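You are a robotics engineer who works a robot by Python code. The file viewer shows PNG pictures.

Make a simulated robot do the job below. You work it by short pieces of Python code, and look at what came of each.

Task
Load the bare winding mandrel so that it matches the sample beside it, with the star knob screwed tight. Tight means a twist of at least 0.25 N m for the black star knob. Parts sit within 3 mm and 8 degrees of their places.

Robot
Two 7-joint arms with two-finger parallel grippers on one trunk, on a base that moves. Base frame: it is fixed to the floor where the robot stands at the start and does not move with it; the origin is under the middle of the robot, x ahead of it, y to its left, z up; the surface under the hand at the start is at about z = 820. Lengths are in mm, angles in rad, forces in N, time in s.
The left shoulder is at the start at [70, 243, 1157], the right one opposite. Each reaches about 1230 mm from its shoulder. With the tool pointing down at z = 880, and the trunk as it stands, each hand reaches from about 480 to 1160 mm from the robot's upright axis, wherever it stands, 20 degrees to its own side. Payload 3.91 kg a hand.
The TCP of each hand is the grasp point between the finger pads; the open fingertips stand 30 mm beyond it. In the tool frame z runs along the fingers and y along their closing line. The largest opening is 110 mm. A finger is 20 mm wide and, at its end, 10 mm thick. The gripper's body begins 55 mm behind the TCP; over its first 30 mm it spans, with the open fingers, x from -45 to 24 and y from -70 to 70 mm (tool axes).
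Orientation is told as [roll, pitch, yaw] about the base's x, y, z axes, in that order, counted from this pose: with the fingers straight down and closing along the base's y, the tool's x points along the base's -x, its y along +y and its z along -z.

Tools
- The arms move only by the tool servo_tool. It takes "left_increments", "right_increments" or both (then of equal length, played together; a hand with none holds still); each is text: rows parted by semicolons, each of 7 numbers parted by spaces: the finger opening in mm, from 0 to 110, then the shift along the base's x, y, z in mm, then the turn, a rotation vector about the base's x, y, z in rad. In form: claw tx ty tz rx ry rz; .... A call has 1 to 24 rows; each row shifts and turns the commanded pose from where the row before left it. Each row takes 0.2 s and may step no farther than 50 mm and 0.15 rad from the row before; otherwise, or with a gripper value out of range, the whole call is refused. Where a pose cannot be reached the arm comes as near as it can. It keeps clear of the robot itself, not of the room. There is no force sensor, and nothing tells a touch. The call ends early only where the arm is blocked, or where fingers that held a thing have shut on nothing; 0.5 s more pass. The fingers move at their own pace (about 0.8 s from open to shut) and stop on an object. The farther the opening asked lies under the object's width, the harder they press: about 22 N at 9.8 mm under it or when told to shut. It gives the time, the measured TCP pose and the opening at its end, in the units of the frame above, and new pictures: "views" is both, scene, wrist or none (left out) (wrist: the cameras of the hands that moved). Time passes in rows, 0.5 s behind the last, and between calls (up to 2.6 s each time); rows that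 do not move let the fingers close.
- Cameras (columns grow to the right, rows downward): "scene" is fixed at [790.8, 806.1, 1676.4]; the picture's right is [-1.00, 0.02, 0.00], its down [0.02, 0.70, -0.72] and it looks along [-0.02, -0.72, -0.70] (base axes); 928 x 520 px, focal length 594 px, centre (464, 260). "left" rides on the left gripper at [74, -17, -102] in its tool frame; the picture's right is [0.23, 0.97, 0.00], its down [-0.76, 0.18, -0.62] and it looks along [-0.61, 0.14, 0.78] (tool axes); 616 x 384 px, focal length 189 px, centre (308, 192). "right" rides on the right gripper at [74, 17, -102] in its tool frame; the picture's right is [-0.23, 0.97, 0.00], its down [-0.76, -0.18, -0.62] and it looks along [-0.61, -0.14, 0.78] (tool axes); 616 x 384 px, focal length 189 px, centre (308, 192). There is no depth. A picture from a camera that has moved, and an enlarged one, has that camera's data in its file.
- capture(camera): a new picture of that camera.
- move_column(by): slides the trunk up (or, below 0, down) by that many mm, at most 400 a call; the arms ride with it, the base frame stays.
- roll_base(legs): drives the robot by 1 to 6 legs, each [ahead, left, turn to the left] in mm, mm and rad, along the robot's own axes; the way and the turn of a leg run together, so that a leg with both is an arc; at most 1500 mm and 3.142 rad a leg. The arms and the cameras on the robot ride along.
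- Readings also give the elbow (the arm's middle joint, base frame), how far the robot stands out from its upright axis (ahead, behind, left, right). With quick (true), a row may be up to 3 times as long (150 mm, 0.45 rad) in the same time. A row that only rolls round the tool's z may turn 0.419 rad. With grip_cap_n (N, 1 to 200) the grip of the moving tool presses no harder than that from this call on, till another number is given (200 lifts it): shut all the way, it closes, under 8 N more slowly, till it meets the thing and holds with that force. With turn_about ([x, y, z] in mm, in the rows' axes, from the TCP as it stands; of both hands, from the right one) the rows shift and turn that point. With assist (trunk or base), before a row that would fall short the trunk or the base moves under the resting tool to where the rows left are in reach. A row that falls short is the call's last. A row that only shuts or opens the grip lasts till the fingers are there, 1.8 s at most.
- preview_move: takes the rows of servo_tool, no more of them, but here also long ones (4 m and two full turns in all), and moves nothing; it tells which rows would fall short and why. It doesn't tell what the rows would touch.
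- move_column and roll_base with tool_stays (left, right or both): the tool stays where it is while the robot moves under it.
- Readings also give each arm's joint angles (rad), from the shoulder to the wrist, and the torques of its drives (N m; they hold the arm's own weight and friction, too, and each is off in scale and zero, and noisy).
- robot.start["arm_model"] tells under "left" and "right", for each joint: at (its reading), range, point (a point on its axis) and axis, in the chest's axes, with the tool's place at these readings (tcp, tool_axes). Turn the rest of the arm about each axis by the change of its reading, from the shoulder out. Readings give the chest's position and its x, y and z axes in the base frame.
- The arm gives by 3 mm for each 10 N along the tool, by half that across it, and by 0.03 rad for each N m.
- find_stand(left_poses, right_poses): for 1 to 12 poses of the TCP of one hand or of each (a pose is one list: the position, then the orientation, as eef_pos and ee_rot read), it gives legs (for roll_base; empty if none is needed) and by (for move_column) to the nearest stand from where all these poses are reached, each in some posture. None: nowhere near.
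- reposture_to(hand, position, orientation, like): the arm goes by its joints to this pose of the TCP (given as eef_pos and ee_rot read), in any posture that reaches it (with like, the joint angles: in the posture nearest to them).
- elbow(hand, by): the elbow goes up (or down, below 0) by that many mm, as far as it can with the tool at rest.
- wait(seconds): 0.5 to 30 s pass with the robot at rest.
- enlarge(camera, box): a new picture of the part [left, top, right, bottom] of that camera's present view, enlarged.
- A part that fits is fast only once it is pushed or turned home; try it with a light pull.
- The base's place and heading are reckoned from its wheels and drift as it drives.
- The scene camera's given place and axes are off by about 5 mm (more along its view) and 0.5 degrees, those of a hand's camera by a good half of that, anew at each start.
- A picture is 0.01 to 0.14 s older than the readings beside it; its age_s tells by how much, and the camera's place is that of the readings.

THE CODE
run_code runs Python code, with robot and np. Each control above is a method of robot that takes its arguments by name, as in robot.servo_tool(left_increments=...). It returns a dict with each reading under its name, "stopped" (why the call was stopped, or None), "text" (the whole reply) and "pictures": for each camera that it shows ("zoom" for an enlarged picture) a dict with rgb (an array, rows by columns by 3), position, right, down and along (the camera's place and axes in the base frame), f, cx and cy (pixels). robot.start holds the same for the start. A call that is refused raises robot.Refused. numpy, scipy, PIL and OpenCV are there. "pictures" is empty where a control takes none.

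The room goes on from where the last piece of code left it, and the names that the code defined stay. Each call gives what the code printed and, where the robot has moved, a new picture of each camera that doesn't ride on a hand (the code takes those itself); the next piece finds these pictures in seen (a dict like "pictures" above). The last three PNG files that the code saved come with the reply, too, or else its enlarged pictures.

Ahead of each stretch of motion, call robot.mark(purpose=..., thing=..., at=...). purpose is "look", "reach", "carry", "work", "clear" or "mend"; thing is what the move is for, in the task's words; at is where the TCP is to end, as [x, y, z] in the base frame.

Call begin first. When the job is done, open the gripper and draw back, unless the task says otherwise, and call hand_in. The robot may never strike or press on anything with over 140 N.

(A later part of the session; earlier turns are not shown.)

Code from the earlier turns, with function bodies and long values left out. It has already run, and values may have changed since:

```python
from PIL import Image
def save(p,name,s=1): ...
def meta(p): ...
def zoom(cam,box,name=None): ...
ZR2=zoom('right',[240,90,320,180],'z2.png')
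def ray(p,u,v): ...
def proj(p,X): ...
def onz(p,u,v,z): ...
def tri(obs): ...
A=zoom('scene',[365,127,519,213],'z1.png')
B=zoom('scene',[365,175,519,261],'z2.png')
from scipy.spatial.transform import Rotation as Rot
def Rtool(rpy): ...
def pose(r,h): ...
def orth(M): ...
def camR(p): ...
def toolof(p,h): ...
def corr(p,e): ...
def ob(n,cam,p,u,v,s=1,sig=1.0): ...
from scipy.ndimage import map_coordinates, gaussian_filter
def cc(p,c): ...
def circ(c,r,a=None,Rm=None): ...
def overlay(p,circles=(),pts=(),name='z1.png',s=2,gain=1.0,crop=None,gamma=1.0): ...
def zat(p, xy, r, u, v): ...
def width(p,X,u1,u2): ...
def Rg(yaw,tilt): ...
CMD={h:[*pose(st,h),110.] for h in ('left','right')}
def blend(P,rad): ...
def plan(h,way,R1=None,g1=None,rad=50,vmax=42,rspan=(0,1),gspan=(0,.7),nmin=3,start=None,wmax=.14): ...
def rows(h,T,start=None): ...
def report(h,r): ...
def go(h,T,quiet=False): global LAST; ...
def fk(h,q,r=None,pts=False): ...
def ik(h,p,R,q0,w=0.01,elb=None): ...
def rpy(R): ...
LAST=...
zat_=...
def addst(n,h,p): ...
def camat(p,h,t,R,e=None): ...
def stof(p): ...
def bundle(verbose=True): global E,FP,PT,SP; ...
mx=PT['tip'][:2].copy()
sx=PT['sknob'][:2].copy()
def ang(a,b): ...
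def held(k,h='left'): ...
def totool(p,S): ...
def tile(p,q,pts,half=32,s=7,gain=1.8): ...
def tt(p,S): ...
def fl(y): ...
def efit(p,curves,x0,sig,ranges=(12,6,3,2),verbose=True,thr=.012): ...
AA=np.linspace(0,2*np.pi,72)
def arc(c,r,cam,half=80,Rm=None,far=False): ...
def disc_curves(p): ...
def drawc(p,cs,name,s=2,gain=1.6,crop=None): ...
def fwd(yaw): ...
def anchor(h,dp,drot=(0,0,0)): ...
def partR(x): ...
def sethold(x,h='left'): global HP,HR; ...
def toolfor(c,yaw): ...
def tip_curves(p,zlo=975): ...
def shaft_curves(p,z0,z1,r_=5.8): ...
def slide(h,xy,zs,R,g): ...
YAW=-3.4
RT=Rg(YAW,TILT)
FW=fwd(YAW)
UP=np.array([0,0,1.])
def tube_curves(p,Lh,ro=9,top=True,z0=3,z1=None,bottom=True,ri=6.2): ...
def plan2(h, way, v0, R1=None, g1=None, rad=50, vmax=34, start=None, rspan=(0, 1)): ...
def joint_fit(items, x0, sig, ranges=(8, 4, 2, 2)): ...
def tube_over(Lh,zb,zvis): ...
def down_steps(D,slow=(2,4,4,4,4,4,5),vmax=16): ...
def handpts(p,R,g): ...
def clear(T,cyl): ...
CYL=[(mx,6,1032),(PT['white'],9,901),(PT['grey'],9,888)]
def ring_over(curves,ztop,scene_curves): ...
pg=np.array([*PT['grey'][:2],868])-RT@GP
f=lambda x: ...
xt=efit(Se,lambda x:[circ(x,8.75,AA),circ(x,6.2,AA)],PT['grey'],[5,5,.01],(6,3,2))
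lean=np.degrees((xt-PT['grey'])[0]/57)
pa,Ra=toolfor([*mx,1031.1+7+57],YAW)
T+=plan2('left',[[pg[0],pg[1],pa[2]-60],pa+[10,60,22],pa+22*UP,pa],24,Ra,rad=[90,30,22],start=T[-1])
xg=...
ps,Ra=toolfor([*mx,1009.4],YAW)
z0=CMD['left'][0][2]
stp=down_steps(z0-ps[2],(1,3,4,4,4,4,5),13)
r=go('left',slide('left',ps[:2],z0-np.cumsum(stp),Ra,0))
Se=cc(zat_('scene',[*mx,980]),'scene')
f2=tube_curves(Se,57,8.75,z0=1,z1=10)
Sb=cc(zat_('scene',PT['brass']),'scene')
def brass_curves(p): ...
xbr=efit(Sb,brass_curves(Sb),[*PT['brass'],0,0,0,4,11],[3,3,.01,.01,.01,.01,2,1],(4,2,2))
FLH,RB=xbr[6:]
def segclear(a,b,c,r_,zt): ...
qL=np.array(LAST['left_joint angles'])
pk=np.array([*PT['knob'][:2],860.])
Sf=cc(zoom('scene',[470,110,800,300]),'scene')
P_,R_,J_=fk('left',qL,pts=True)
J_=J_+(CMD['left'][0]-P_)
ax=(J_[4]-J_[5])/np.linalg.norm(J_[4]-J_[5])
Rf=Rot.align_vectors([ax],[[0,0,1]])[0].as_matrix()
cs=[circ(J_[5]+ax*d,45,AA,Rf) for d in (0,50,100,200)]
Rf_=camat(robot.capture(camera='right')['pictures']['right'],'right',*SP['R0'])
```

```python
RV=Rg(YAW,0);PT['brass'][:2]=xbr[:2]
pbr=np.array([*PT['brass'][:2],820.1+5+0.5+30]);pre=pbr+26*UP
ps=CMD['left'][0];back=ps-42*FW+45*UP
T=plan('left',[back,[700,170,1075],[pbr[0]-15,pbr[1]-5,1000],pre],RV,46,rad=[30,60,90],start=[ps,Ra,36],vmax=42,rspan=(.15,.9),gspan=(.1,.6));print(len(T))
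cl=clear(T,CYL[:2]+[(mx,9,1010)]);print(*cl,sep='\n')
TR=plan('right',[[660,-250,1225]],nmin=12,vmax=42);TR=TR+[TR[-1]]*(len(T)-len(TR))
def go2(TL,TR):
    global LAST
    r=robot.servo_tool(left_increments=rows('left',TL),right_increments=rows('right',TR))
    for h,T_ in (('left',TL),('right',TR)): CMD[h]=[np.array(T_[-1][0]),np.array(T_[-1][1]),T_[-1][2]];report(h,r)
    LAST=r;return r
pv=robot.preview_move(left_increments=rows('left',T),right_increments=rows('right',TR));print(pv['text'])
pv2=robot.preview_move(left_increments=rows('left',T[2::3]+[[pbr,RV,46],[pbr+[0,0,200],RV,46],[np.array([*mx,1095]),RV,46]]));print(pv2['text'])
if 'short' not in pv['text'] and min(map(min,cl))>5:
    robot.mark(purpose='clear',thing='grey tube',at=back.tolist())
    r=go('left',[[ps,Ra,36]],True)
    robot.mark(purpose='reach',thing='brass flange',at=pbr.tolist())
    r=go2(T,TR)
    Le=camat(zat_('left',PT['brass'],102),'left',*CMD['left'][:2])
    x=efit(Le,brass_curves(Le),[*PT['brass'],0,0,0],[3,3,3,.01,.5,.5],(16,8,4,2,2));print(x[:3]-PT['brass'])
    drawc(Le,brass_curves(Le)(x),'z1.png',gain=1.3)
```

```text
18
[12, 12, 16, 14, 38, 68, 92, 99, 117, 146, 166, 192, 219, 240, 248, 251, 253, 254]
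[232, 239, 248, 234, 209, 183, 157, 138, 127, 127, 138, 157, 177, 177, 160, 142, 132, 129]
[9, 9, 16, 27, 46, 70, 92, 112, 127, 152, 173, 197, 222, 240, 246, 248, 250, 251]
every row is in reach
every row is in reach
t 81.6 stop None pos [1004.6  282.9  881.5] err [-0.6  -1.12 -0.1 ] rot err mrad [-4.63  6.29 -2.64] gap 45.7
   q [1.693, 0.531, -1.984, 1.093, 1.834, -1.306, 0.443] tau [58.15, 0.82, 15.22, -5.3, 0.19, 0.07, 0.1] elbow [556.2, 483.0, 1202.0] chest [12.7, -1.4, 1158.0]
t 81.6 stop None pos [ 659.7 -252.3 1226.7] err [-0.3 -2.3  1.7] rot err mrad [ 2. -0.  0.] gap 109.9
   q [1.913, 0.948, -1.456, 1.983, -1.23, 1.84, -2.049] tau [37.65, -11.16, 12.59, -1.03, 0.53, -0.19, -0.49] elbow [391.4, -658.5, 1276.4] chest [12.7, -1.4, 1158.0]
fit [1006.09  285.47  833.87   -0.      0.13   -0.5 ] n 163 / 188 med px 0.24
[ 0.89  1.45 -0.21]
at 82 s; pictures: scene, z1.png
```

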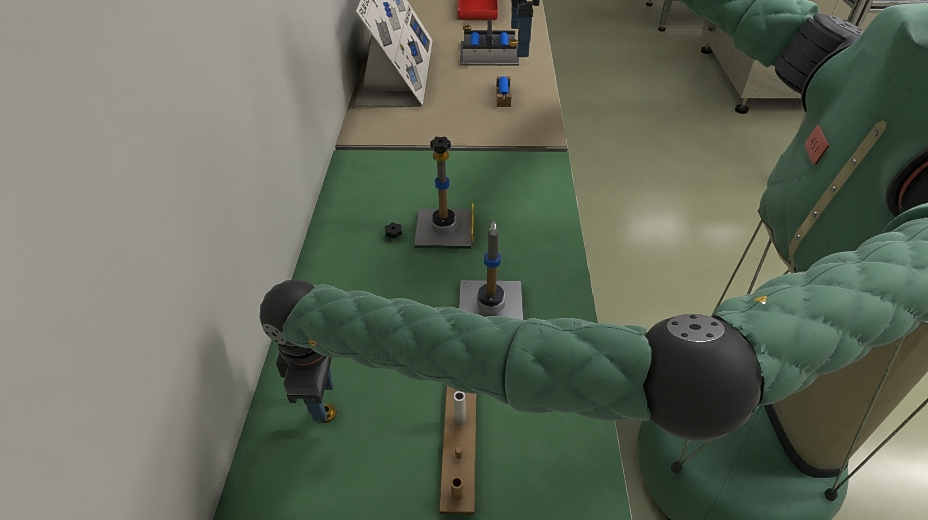

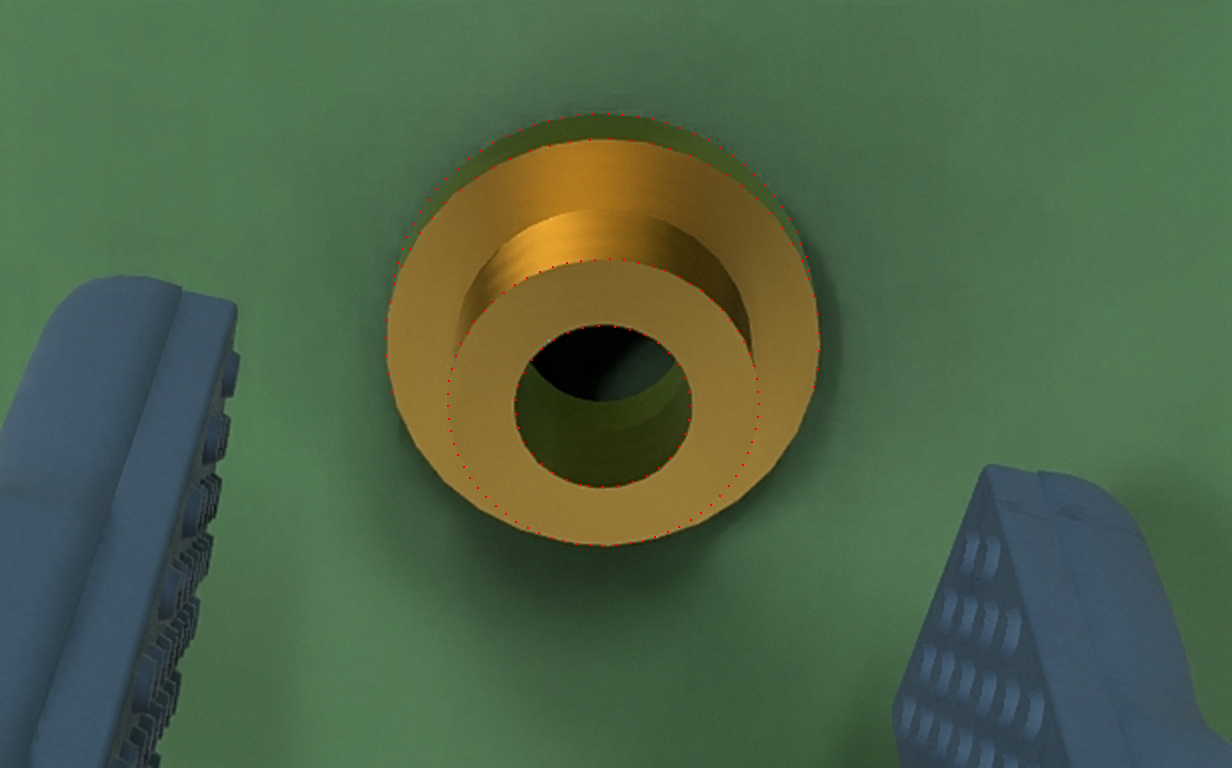

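```python
anchor('left',[-.8,-1.3,.2],[-3,6,-1.5]);pbr[2]=855.8
r=go('left',plan('left',[pbr],RV,36,vmax=9,gspan=(0,1))+[[pbr,RV,0]])
Le=camat(zat_('left',PT['brass'],102),'left',*CMD['left'][:2])
def brass_held(p):
    def f(x):
        c=np.array(x[:3]);Rm_=partR(x);e=Rm_[:,2];cam=p['position']
        return [arc(c,11,cam,50,Rm_),arc(c,11,cam,35,Rm_,True),circ(c,6.2,AA,Rm_),arc(c-e*9,16,cam,45,Rm_),arc(c-e*14,16,cam,45,Rm_)]
    return f
x=efit(Le,brass_held(Le),[*PT['brass'],YAW,0,0],[3,3,3,.01,.5,.5],(16,8,4,2,2));print(x[:3]-PT['brass'])
drawc(Le,brass_held(Le)(x),'z1.png',gain=1.3)
```

```text
t 83.2 stop None pos [1004.6  285.   857.5] err [-0.6   0.98  1.7 ] rot err mrad [-0.94  1.06  5.34] gap 21.0
   q [1.662, 0.527, -1.979, 1.077, 1.817, -1.281, 0.449] tau [58.79, 1.39, 15.01, -5.12, 0.1, 0.09, 0.15] elbow [555.0, 486.9, 1189.6] chest [12.7, -1.6, 1157.9]
fit [1004.45  284.08  832.47   -3.4     0.03   -0.07] n 232 / 232 med px 0.26
[-0.75  0.06 -1.61]
at 83 s; pictures: scene, z1.png
```

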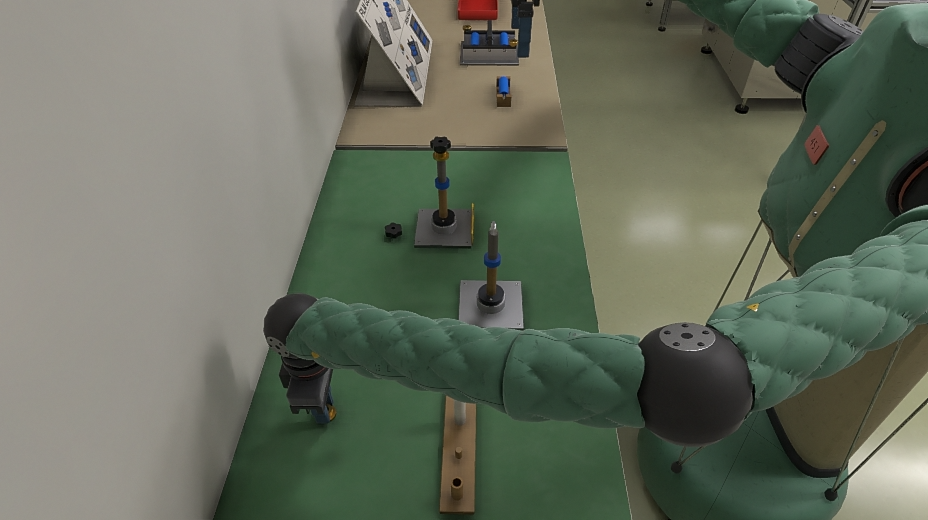

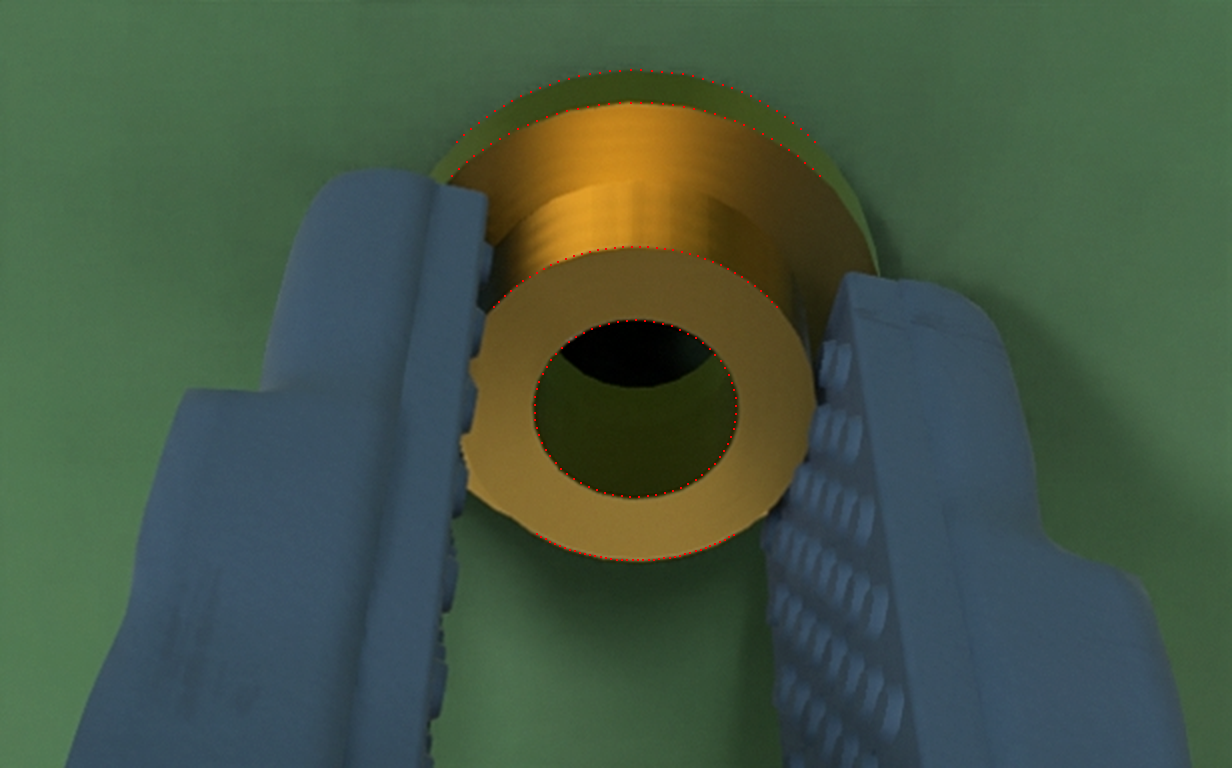

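```python
sethold(x);anchor('left',[.4,0,.8])
pa,Ra=toolfor([*mx,1031.1+7+14],YAW)
robot.mark(purpose='carry',thing='brass flange',at=toolfor([*mx,1023.3],YAW)[0].tolist())
T=plan2('left',[CMD['left'][0]+130*UP,pa+[55,45,22],pa+20*UP,pa],-4,Ra,rad=[90,40,20],vmax=32);print(len(T))
print(*clear(T,CYL[:2]),sep='\n')
r=go('left',T)
if not r['stopped']:
    Le=camat(zat_('left',[*mx,1010],150),'left',*CMD['left'][:2])
    x3=efit(Le,brass_held(Le),[*mx,1052.1,YAW,0,0],[9,9,9,.01,.5,.5],(10,5,2,2))
    def stack_curves(p):
        return lambda d:[arc(np.array([*mx,952.3])+d,15,p['position'],80),arc(np.array([*mx,940.3])+d,15,p['position'],70),arc(np.array([*mx,860.3])+d,24,p['position'],80)]+shaft_curves(p,960,995,8.75)(mx+d[:2])
    d=efit(Le,stack_curves(Le),[0,0,0],[3,3,1],(6,3,2))
    drawc(Le,brass_held(Le)(x3)+stack_curves(Le)(d),'z1.png',gain=1.3)
    Se=cc(zat_('scene',[*mx,1035]),'scene')
    fs=lambda c:[circ(c-9*UP,16,np.radians(np.linspace(a-35,a+35,30))) for a in(0,180)]+[arc(c-14*UP,16,Se['position'],80)]
    xx=efit(Se,fs,x3[:3]-[d[0],d[1],1],[5,.01,5],(6,3,2,2));print('off',xx-x3[:3],'left cam',-d)
    drawc(Se,fs(xx)+[circ([*mx,1009.3],8.75)],'z2.png',s=3,crop=[280,140,680,400])
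```

```text
21
[254, 254, 254, 254, 253, 244, 230, 211, 191, 173, 158, 148, 133, 114, 88, 64, 43, 34, 28, 17, 13]
[118, 123, 132, 146, 168, 187, 187, 179, 172, 169, 171, 178, 190, 205, 223, 242, 260, 275, 282, 277, 275]
t 87.7 stop None pos [ 723.7   63.7 1074.3] err [-0.61  0.96 -1.13] rot err mrad [-0.37 -0.23  5.34] gap 21.0
   q [2.021, 0.585, -1.915, 1.88, 1.897, -1.379, 1.147] tau [47.63, -1.51, 18.2, -6.05, 0.12, 0.16, 0.13] elbow [502.2, 514.0, 1350.8] chest [11.4, -0.7, 1157.6]
fit [ 723.38   62.76 1052.48   -3.4    -0.01   -0.07] n 230 / 232 med px 0.24
fit [ 0.58 -0.55  2.38] n 155 / 200 med px 0.22
fit [ 722.37   63.31 1050.94] n 100 / 100 med px 0.13
off [-1.01  0.55 -1.54] left cam [-0.58  0.55 -2.38]
at 88 s; pictures: scene, z1.png, z2.png
```

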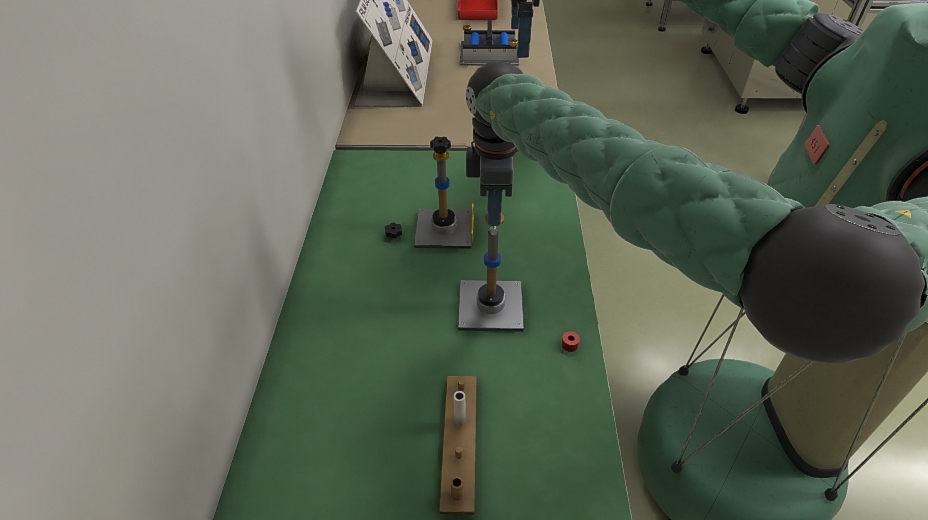

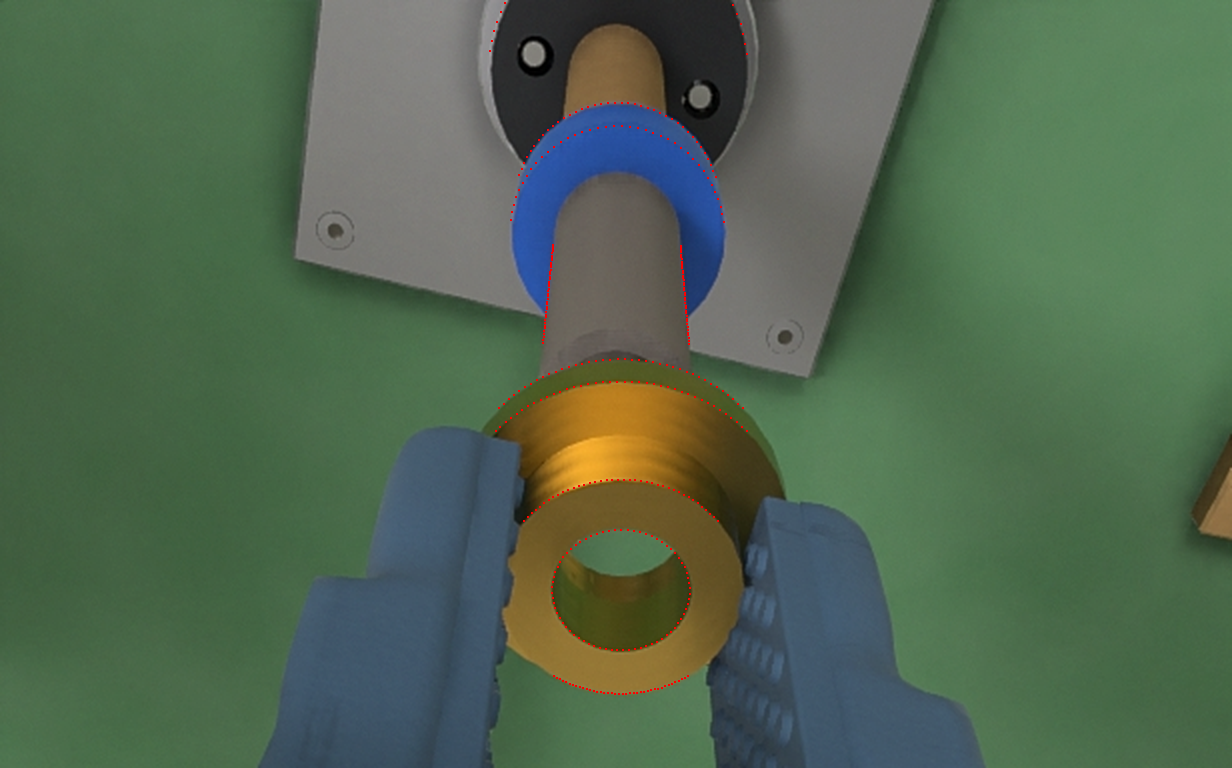

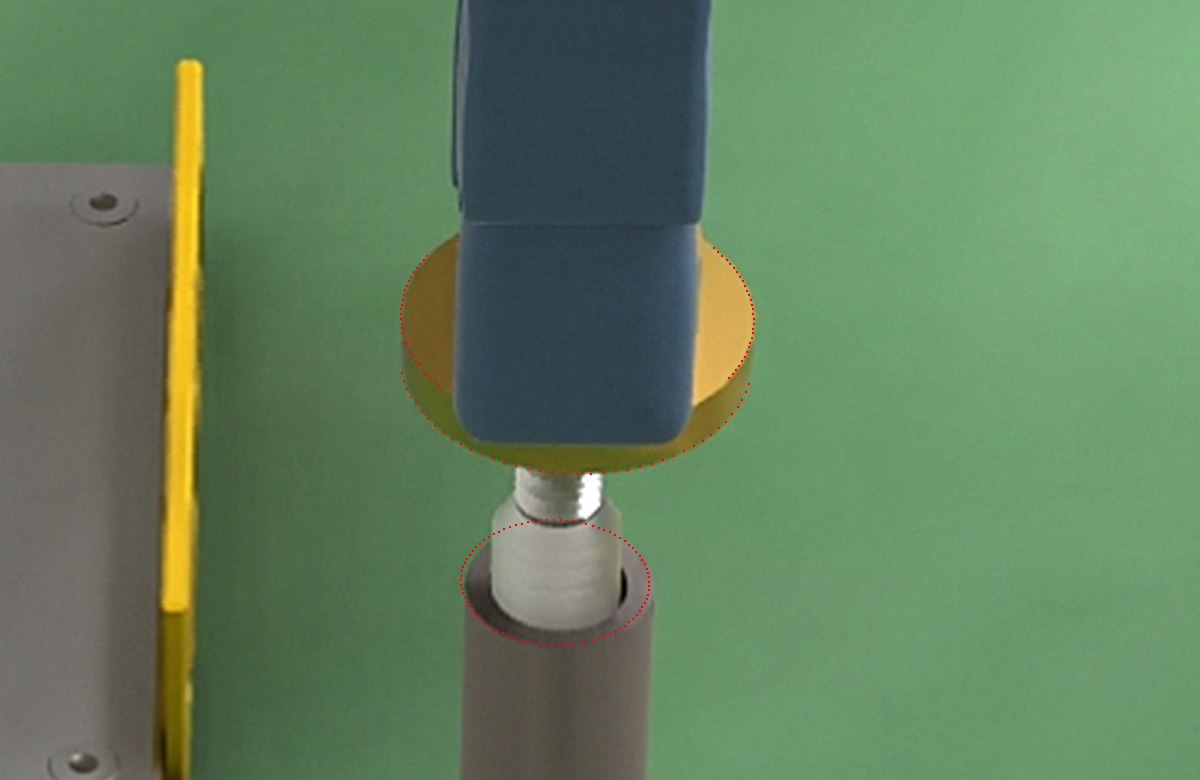

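```python
sethold(x3);anchor('left',[-1.0,.5,-1.3])
ps,Ra=toolfor([*mx,1023.3],YAW)
z0=CMD['left'][0][2];stp=np.array([1,3,4,4,4,4,4,3,1.5]);stp*=(z0-ps[2])/stp.sum()
r=go('left',slide('left',ps[:2],z0-np.cumsum(stp),Ra,0))
Se=cc(zat_('scene',[*mx,1015]),'scene');xx=efit(Se,fs,[*mx,1023.3],[5,.01,5],(6,3,2,2))
drawc(Se,fs(xx),'z2.png',s=3,crop=[280,140,680,400])
def star(c,yaw,r0,a,b=0,Rm_=None,t=None):
    t=np.linspace(0,2*np.pi,150) if t is None else t;rr=r0+a*np.cos(6*(t-np.radians(yaw)))+b*np.cos(12*(t-np.radians(yaw)))
    q=np.c_[rr*np.cos(t),rr*np.sin(t),0*t];return np.array(c)+(q if Rm_ is None else q@Rm_.T)
def rect(p,c,half=26,s=14):
    g=np.arange(-half,half,1/s);X,Y=np.meshgrid(g,-g);P=np.stack([X+c[0],Y+c[1],0*X+c[2]],-1);u=proj(p,P)
    return Image.fromarray(np.clip(2.2*np.stack([map_coordinates(np.asarray(p['rgb'],float)[...,k],[u[...,1]-.5,u[...,0]-.5],order=1) for k in range(3)],-1),0,255).astype(np.uint8))
W=Image.new('RGB',(1456,728));W.paste(rect(cc(B,'scene'),PT['knob']),(0,0));W.paste(rect(camat(ZR2,'right',*SP['R0']),PT['knob']),(728,0));W.save('z1.png')
W=Image.new('RGB',(1456,728));W.paste(rect(cc(A,'scene'),PT['sknob']),(0,0));W.paste(rect(camat(ZR2,'right',*SP['R0']),PT['sknob']),(728,0));W.save('z3.png')
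```

```text
t 90.0 stop None pos [ 725.6   63.3 1047. ] err [1.12 0.54 0.76] rot err mrad [-0.6  -1.37  5.34] gap 21.0
   q [1.99, 0.583, -1.925, 1.883, 1.864, -1.358, 1.155] tau [46.62, -0.65, 17.1, -6.45, 0.0, 0.07, 0.19] elbow [505.4, 510.0, 1337.4] chest [11.1, -0.9, 1157.6]
fit [ 724.06   62.79 1024.69] n 100 / 100 med px 0.13
at 90 s; pictures: scene, z2.png, z1.png, z3.png
```

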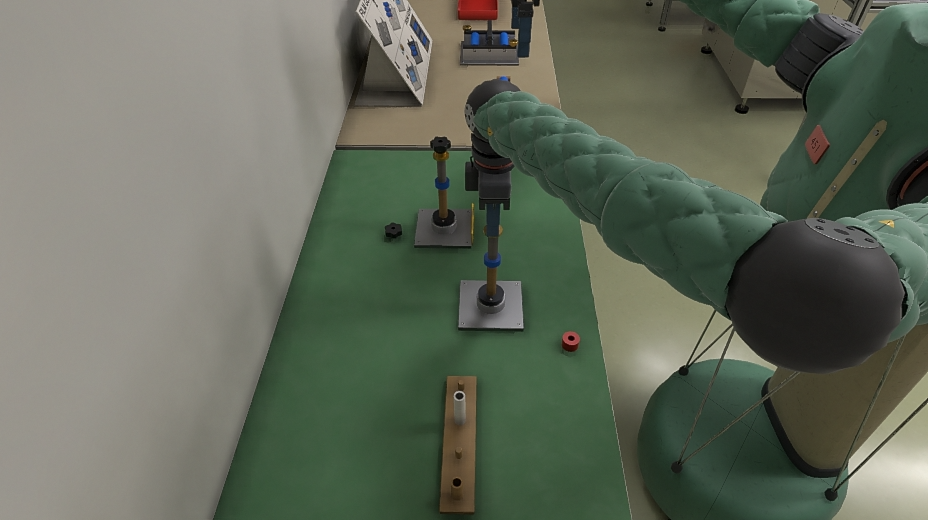

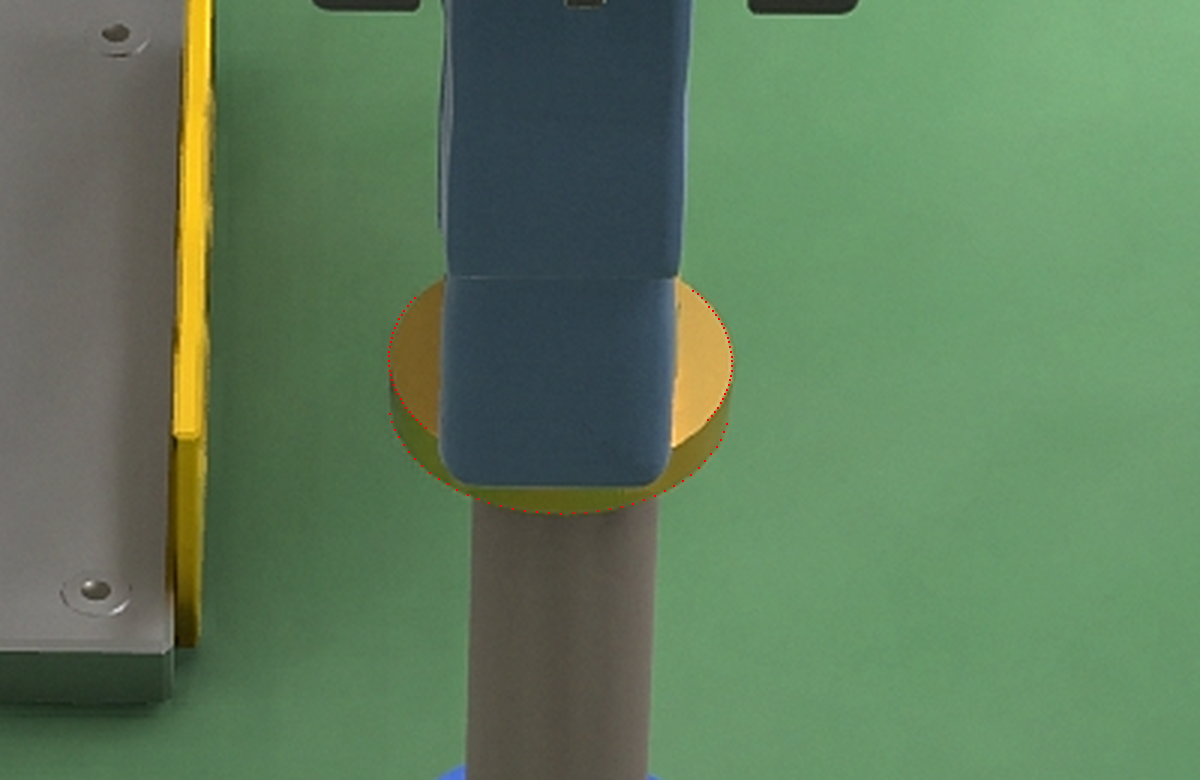

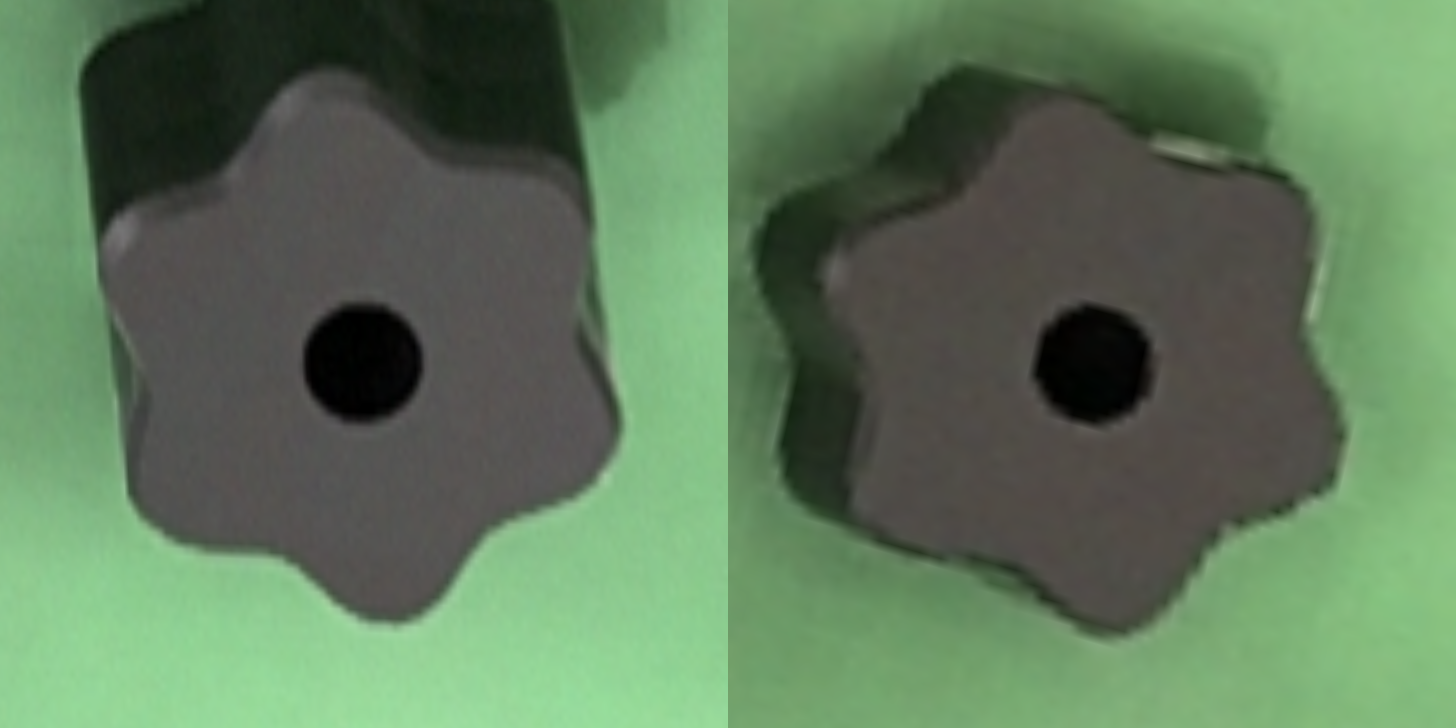

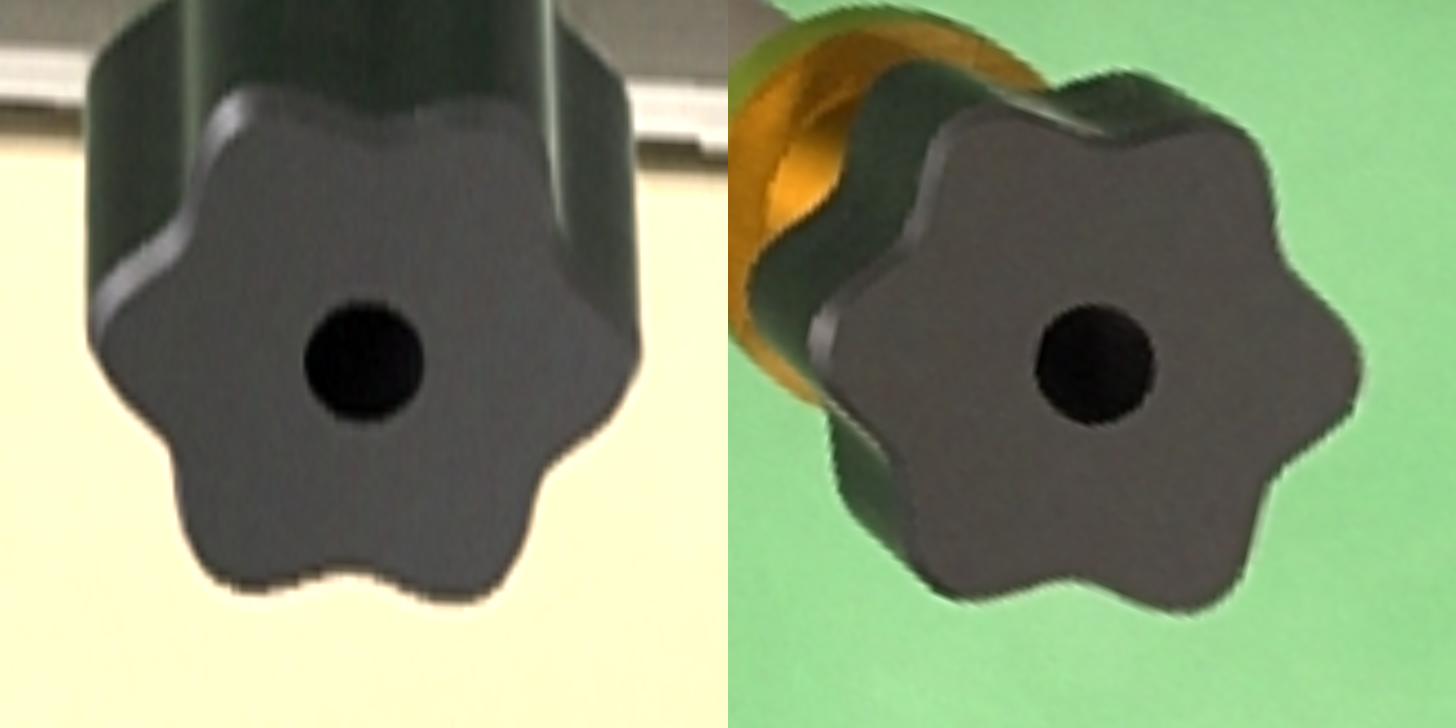

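```python
KY=-83.5;RK=Rg(KY,0);pk=np.array([*PT['knob'][:2],856.5]);pre=pk+38*UP
ps=CMD['left'][0]+[-.4,0,-1.1]
T=plan('left',[ps+60*UP,[880,-50,1085],pk+150*UP,pre],RK,56,rad=[30,60,60],start=[ps,Ra,38],vmax=38,rspan=(.06,.8),gspan=(.1,.6));print(len(T))
CYL=[(mx,6,1032),(mx,16,1024),(sx,20,1045)]
cl=clear(T+[[pk,RK,56]],CYL);print(*cl,sep='\n')
pv=robot.preview_move(left_increments=rows('left',T+[[pk,RK,56]]));print(pv['text'])
if 'short' not in pv['text'] and min(cl[2])>20:
    robot.mark(purpose='clear',thing='brass flange',at=(ps+60*UP).tolist())
    r=go('left',[[ps,Ra,0],[ps,Ra,38]],True)
    robot.mark(purpose='reach',thing='black star knob',at=pk.tolist())
    r=go('left',T)
    P_,R_,J=fk('left',np.array(r['left_joint angles']),pts=True);J[5]+=CMD['left'][0]-P_
    print('sample',segclear(J[5],J[4],sx,20,1045),'mandrel',segclear(J[5],J[4],mx,6,1031))
    Le=camat(zat_('left',PT['knob'],102),'left',*CMD['left'][:2])
    drawc(Le,[star(PT['knob'],KY,17.3,2),circ(PT['knob'],4.25)],'z1.png',gain=1.6)
    save(robot.capture(camera='right')['pictures']['right'],'z2.png',2)
```

```text
18
[13, 13, 27, 41, 53, 79, 112, 139, 158, 160, 165, 172, 180, 181, 179, 179, 179, 179, 179]
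[3, 10, 32, 48, 53, 75, 105, 131, 157, 161, 163, 168, 173, 172, 169, 169, 169, 169, 169]
[168, 173, 183, 175, 149, 124, 103, 86, 70, 58, 50, 43, 30, 33, 34, 34, 34, 34, 34]
every row is in reach
t 94.7 stop None pos [ 918.6 -148.2  896.4] err [0.04 0.23 1.9 ] rot err mrad [0.   0.   4.35] gap 55.1
   q [1.642, 0.077, -1.834, 1.103, 1.747, -1.367, -0.454] tau [59.3, 3.89, 15.91, -3.51, 0.11, 0.16, 0.17] elbow [610.4, 249.0, 1188.1] chest [11.3, -3.5, 1157.2]
sample (91, 36) mandrel (120, 261)
at 95 s; pictures: scene, z1.png, z2.png
```

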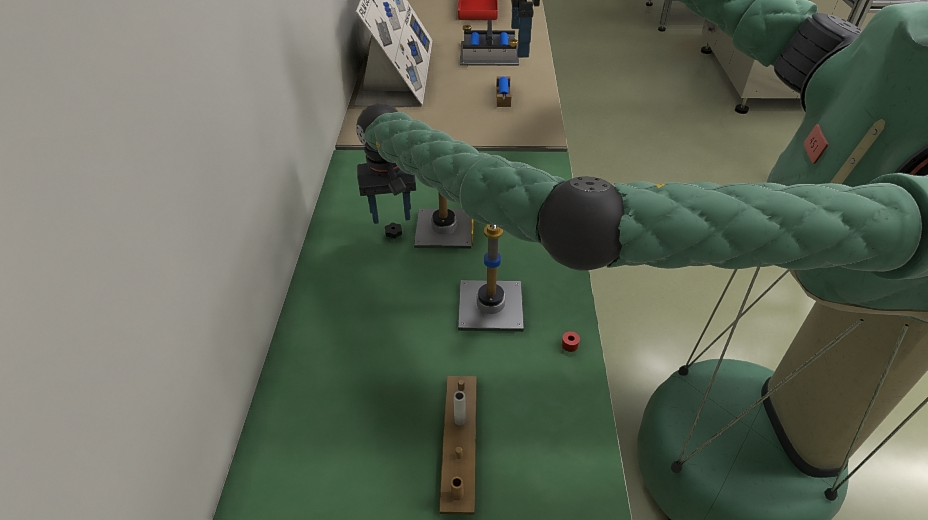

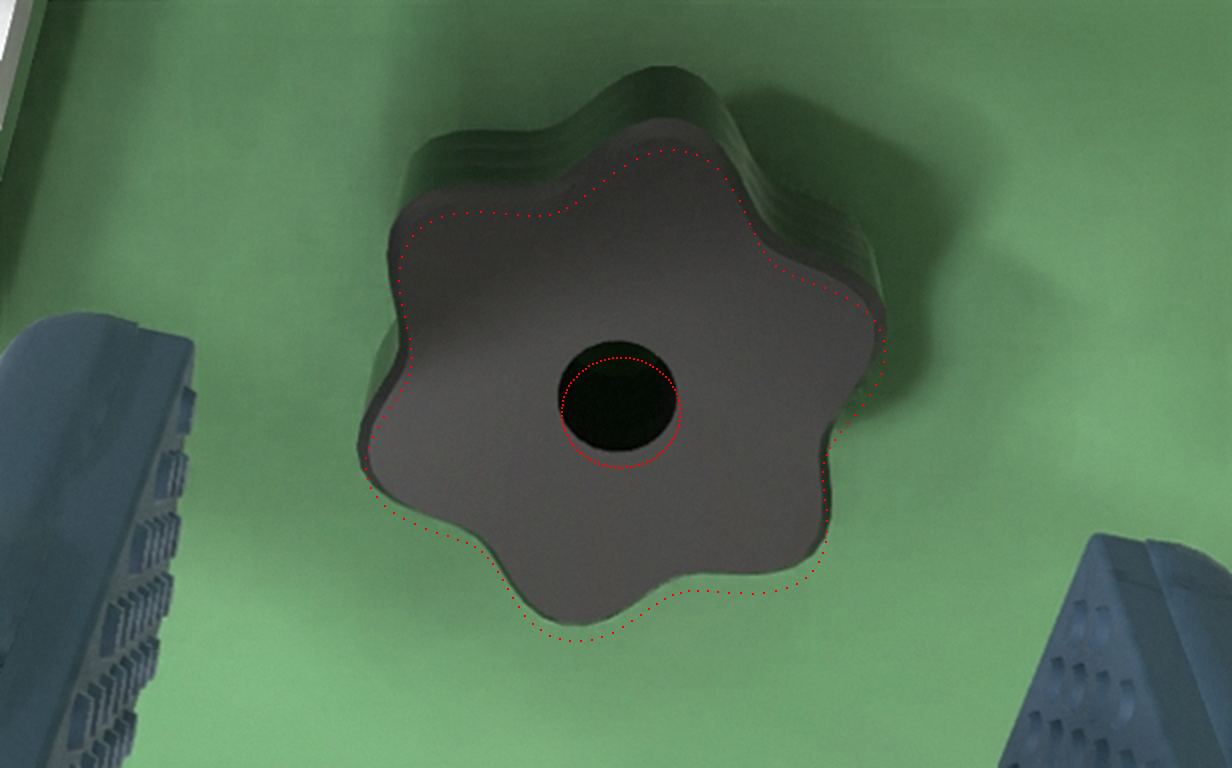

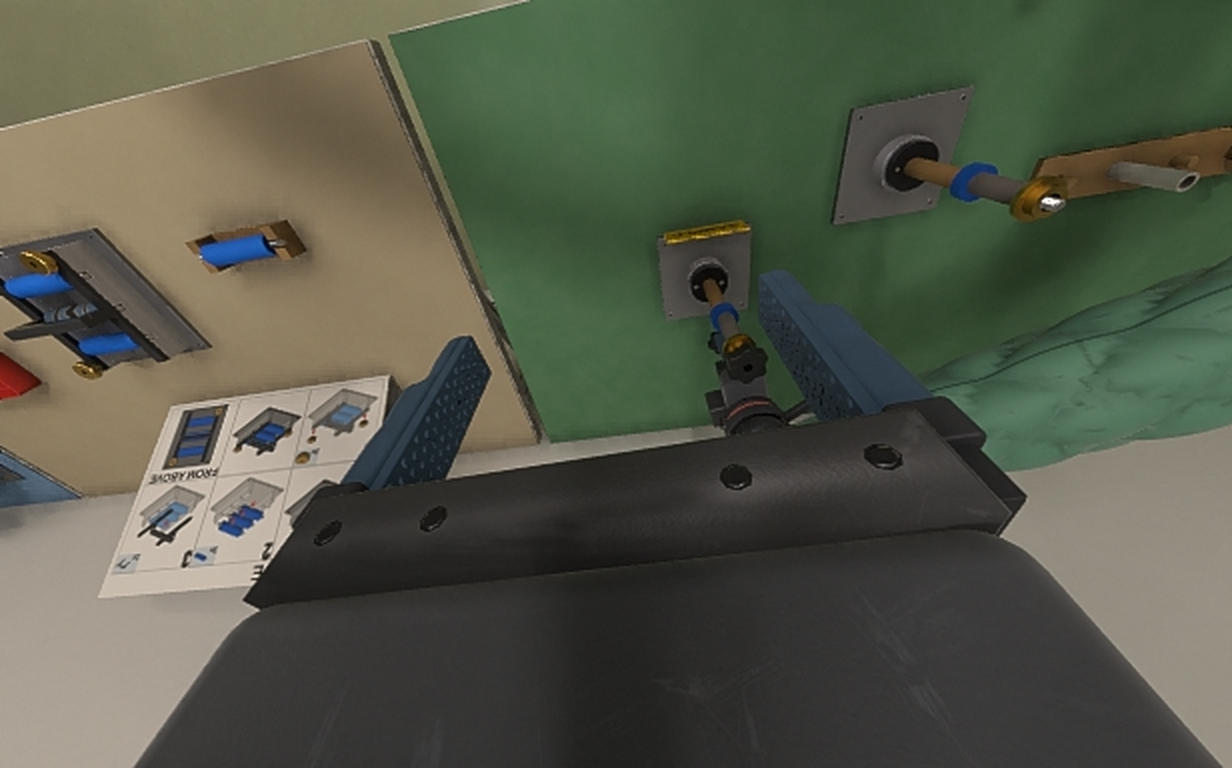

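```python
b=robot.capture(camera='left')['pictures']['left']
ims=[];ZS={}
for n in ('t3','t4'):
    ZS[n]=camat(zat_('left',PT[n],102,b),'left',*CMD['left'][:2])
    ims.append(overlay(ZS[n],[(PT[n],3.9),(PT[n],1.5)],name=None,s=1.0,gain=1.4))
W=Image.new('RGB',(1232,384));W.paste(ims[0],(0,0));W.paste(ims[1],(616,0));W.save('z1.png')
items=[(Le,lambda d:[circ(PT['knob']-d[:3],d[3],AA)])]+[(ZS[n],(lambda d,n=n:[circ(PT[n]-d[:3],d[4],AA)])) for n in ZS]
d=joint_fit(items,[0,-.5,1.5,4.25,3.9],[3,3,3,.3,.3],(8,4,2,2))
Sk=cc(zat_('scene',PT['knob']+[0,0,20]),'scene')
t,R=CMD['left'][0]+d[:3],RK
drawc(Sk,[t+np.array([[10,s*y,30] for y in np.linspace(28.3,38,20)])@R.T for s in(-1,1)]+[star(PT['knob']-12*UP,KY,18,2),circ(PT['knob']-21*UP,9)],'z2.png',s=3,crop=[280,140,680,400],gain=2)
```

```text
fit [ 0.33 -0.27  2.2   4.32  4.02] [(72, 0.45), (72, 0.72), (12, 1.26)]
at 95 s; pictures: z1.png, z2.png
```

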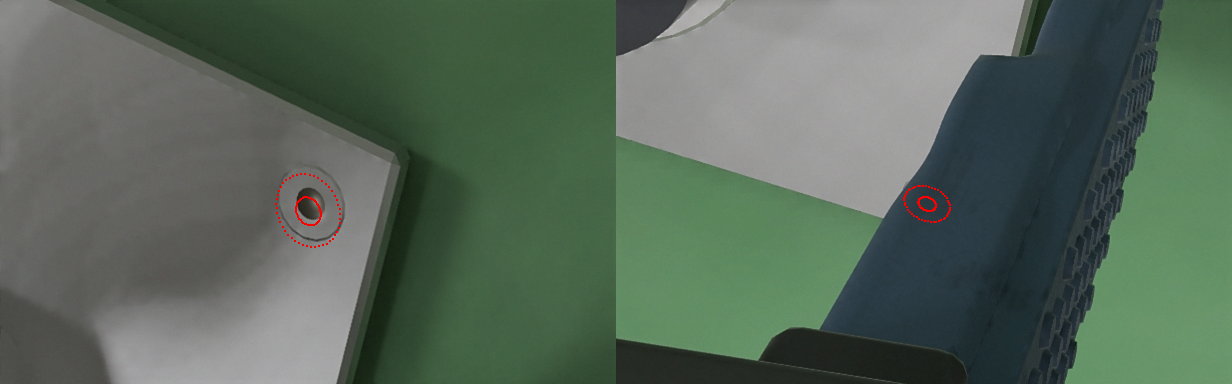

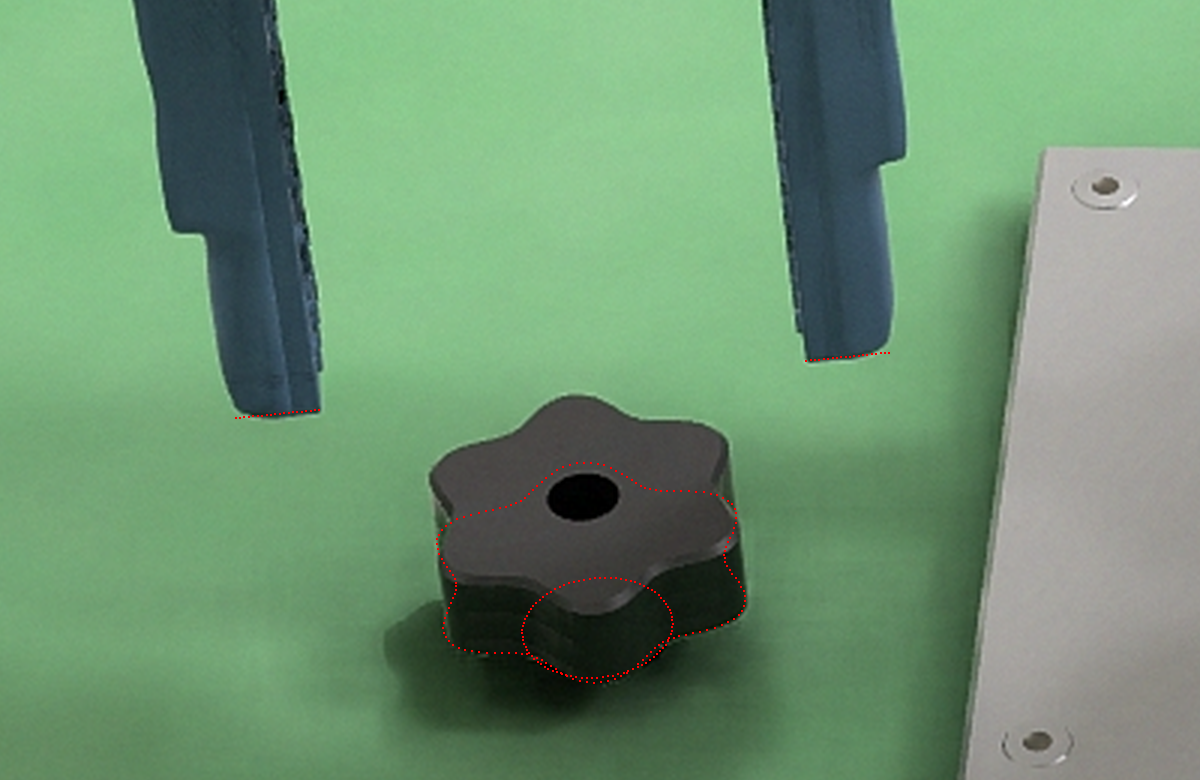

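```python
anchor('left',[.3,-.3,2.0],[0,0,3])
r=go('left',plan('left',[pk],RK,50,vmax=12,gspan=(0,1))+[[pk,RK,0]]);print(r['text'])
Le=camat(zat_('left',PT['knob'],110),'left',*CMD['left'][:2])
def knob_held(p):
    def f(x):
        c=np.array(x[:3]);Rm_=partR([0,0,0,0,x[4],x[5]]);cam=p['position'];a0=np.arctan2(*(c-cam)[1::-1])
        return [circ(c,4.25,AA,Rm_),star(c-Rm_[:,2]*1,x[3],18,2,0,Rm_,a0+np.radians(np.linspace(-50,35,70))),star(c-Rm_[:,2]*11.2,x[3],18,2,0,Rm_,a0+np.pi+np.radians(np.linspace(-55,35,70)))]
    return f
xk=efit(Le,knob_held(Le),[*PT['knob'],KY,0,0],[3,3,.5,3,.1,.1],(10,5,2,2));print(xk[:3]-PT['knob'],RK.T@(xk[:3]-pk))
drawc(Le,knob_held(Le)(xk),'z1.png',gain=1.6)
```

```text
t 96.9 stop None pos [ 917.2 -148.7  855.8] err [-1.36 -0.27 -0.7 ] rot err mrad [0.   0.   4.35] gap 36.0
   q [1.606, 0.068, -1.857, 1.089, 1.728, -1.328, -0.456] tau [60.14, 2.85, 15.67, -3.64, 0.12, 0.06, 0.22] elbow [612.8, 243.4, 1165.2] chest [11.3, -3.5, 1156.8]
clock: 96.9
left_eef_pos: [917.2, -148.7, 855.8]
left_ee_rot: [0.0, 0.0, -1.453]
left_finger_gap: 36.0
left_joint angles: [1.606, 0.068, -1.857, 1.089, 1.728, -1.328, -0.456]
left_joint torques: [60.14, 2.85, 15.67, -3.64, 0.12, 0.06, 0.22]
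left_elbow: [612.8, 243.4, 1165.2]
right_eef_pos: [659.1, -252.8, 1225.9]
right_ee_rot: [-0.001, 0.002, -0.001]
right_finger_gap: 109.9
right_joint angles: [1.913, 0.942, -1.456, 1.983, -1.229, 1.841, -2.044]
right_joint torques: [39.91, -13.75, 14.05, -0.37, 0.41, 0.03, -0.65]
right_elbow: [395.4, -658.7, 1277.3]
left joints allow a turn about the tool's z of: [2.443, -3.491]
trunk travel left (down, up): [-603.0, 337.0]
robot x, y, heading: [3.4, -2.1, -0.001]
stands out: [980.0, 270.0, 334.0, 748.0]
chest position: [11.3, -3.5, 1156.8]
chest axes: [[0.9999, 0.0001, -0.0108], [0.0, 1.0, 0.0034], [0.0108, -0.0034, 0.9999]]
fit [ 918.28 -147.66  843.43  -82.32    0.97    0.31] n 208 / 212 med px 0.26
[-0.28  0.77  2.2 ] [ 0.8  -0.19 13.07]
at 97 s; pictures: scene, z1.png
```

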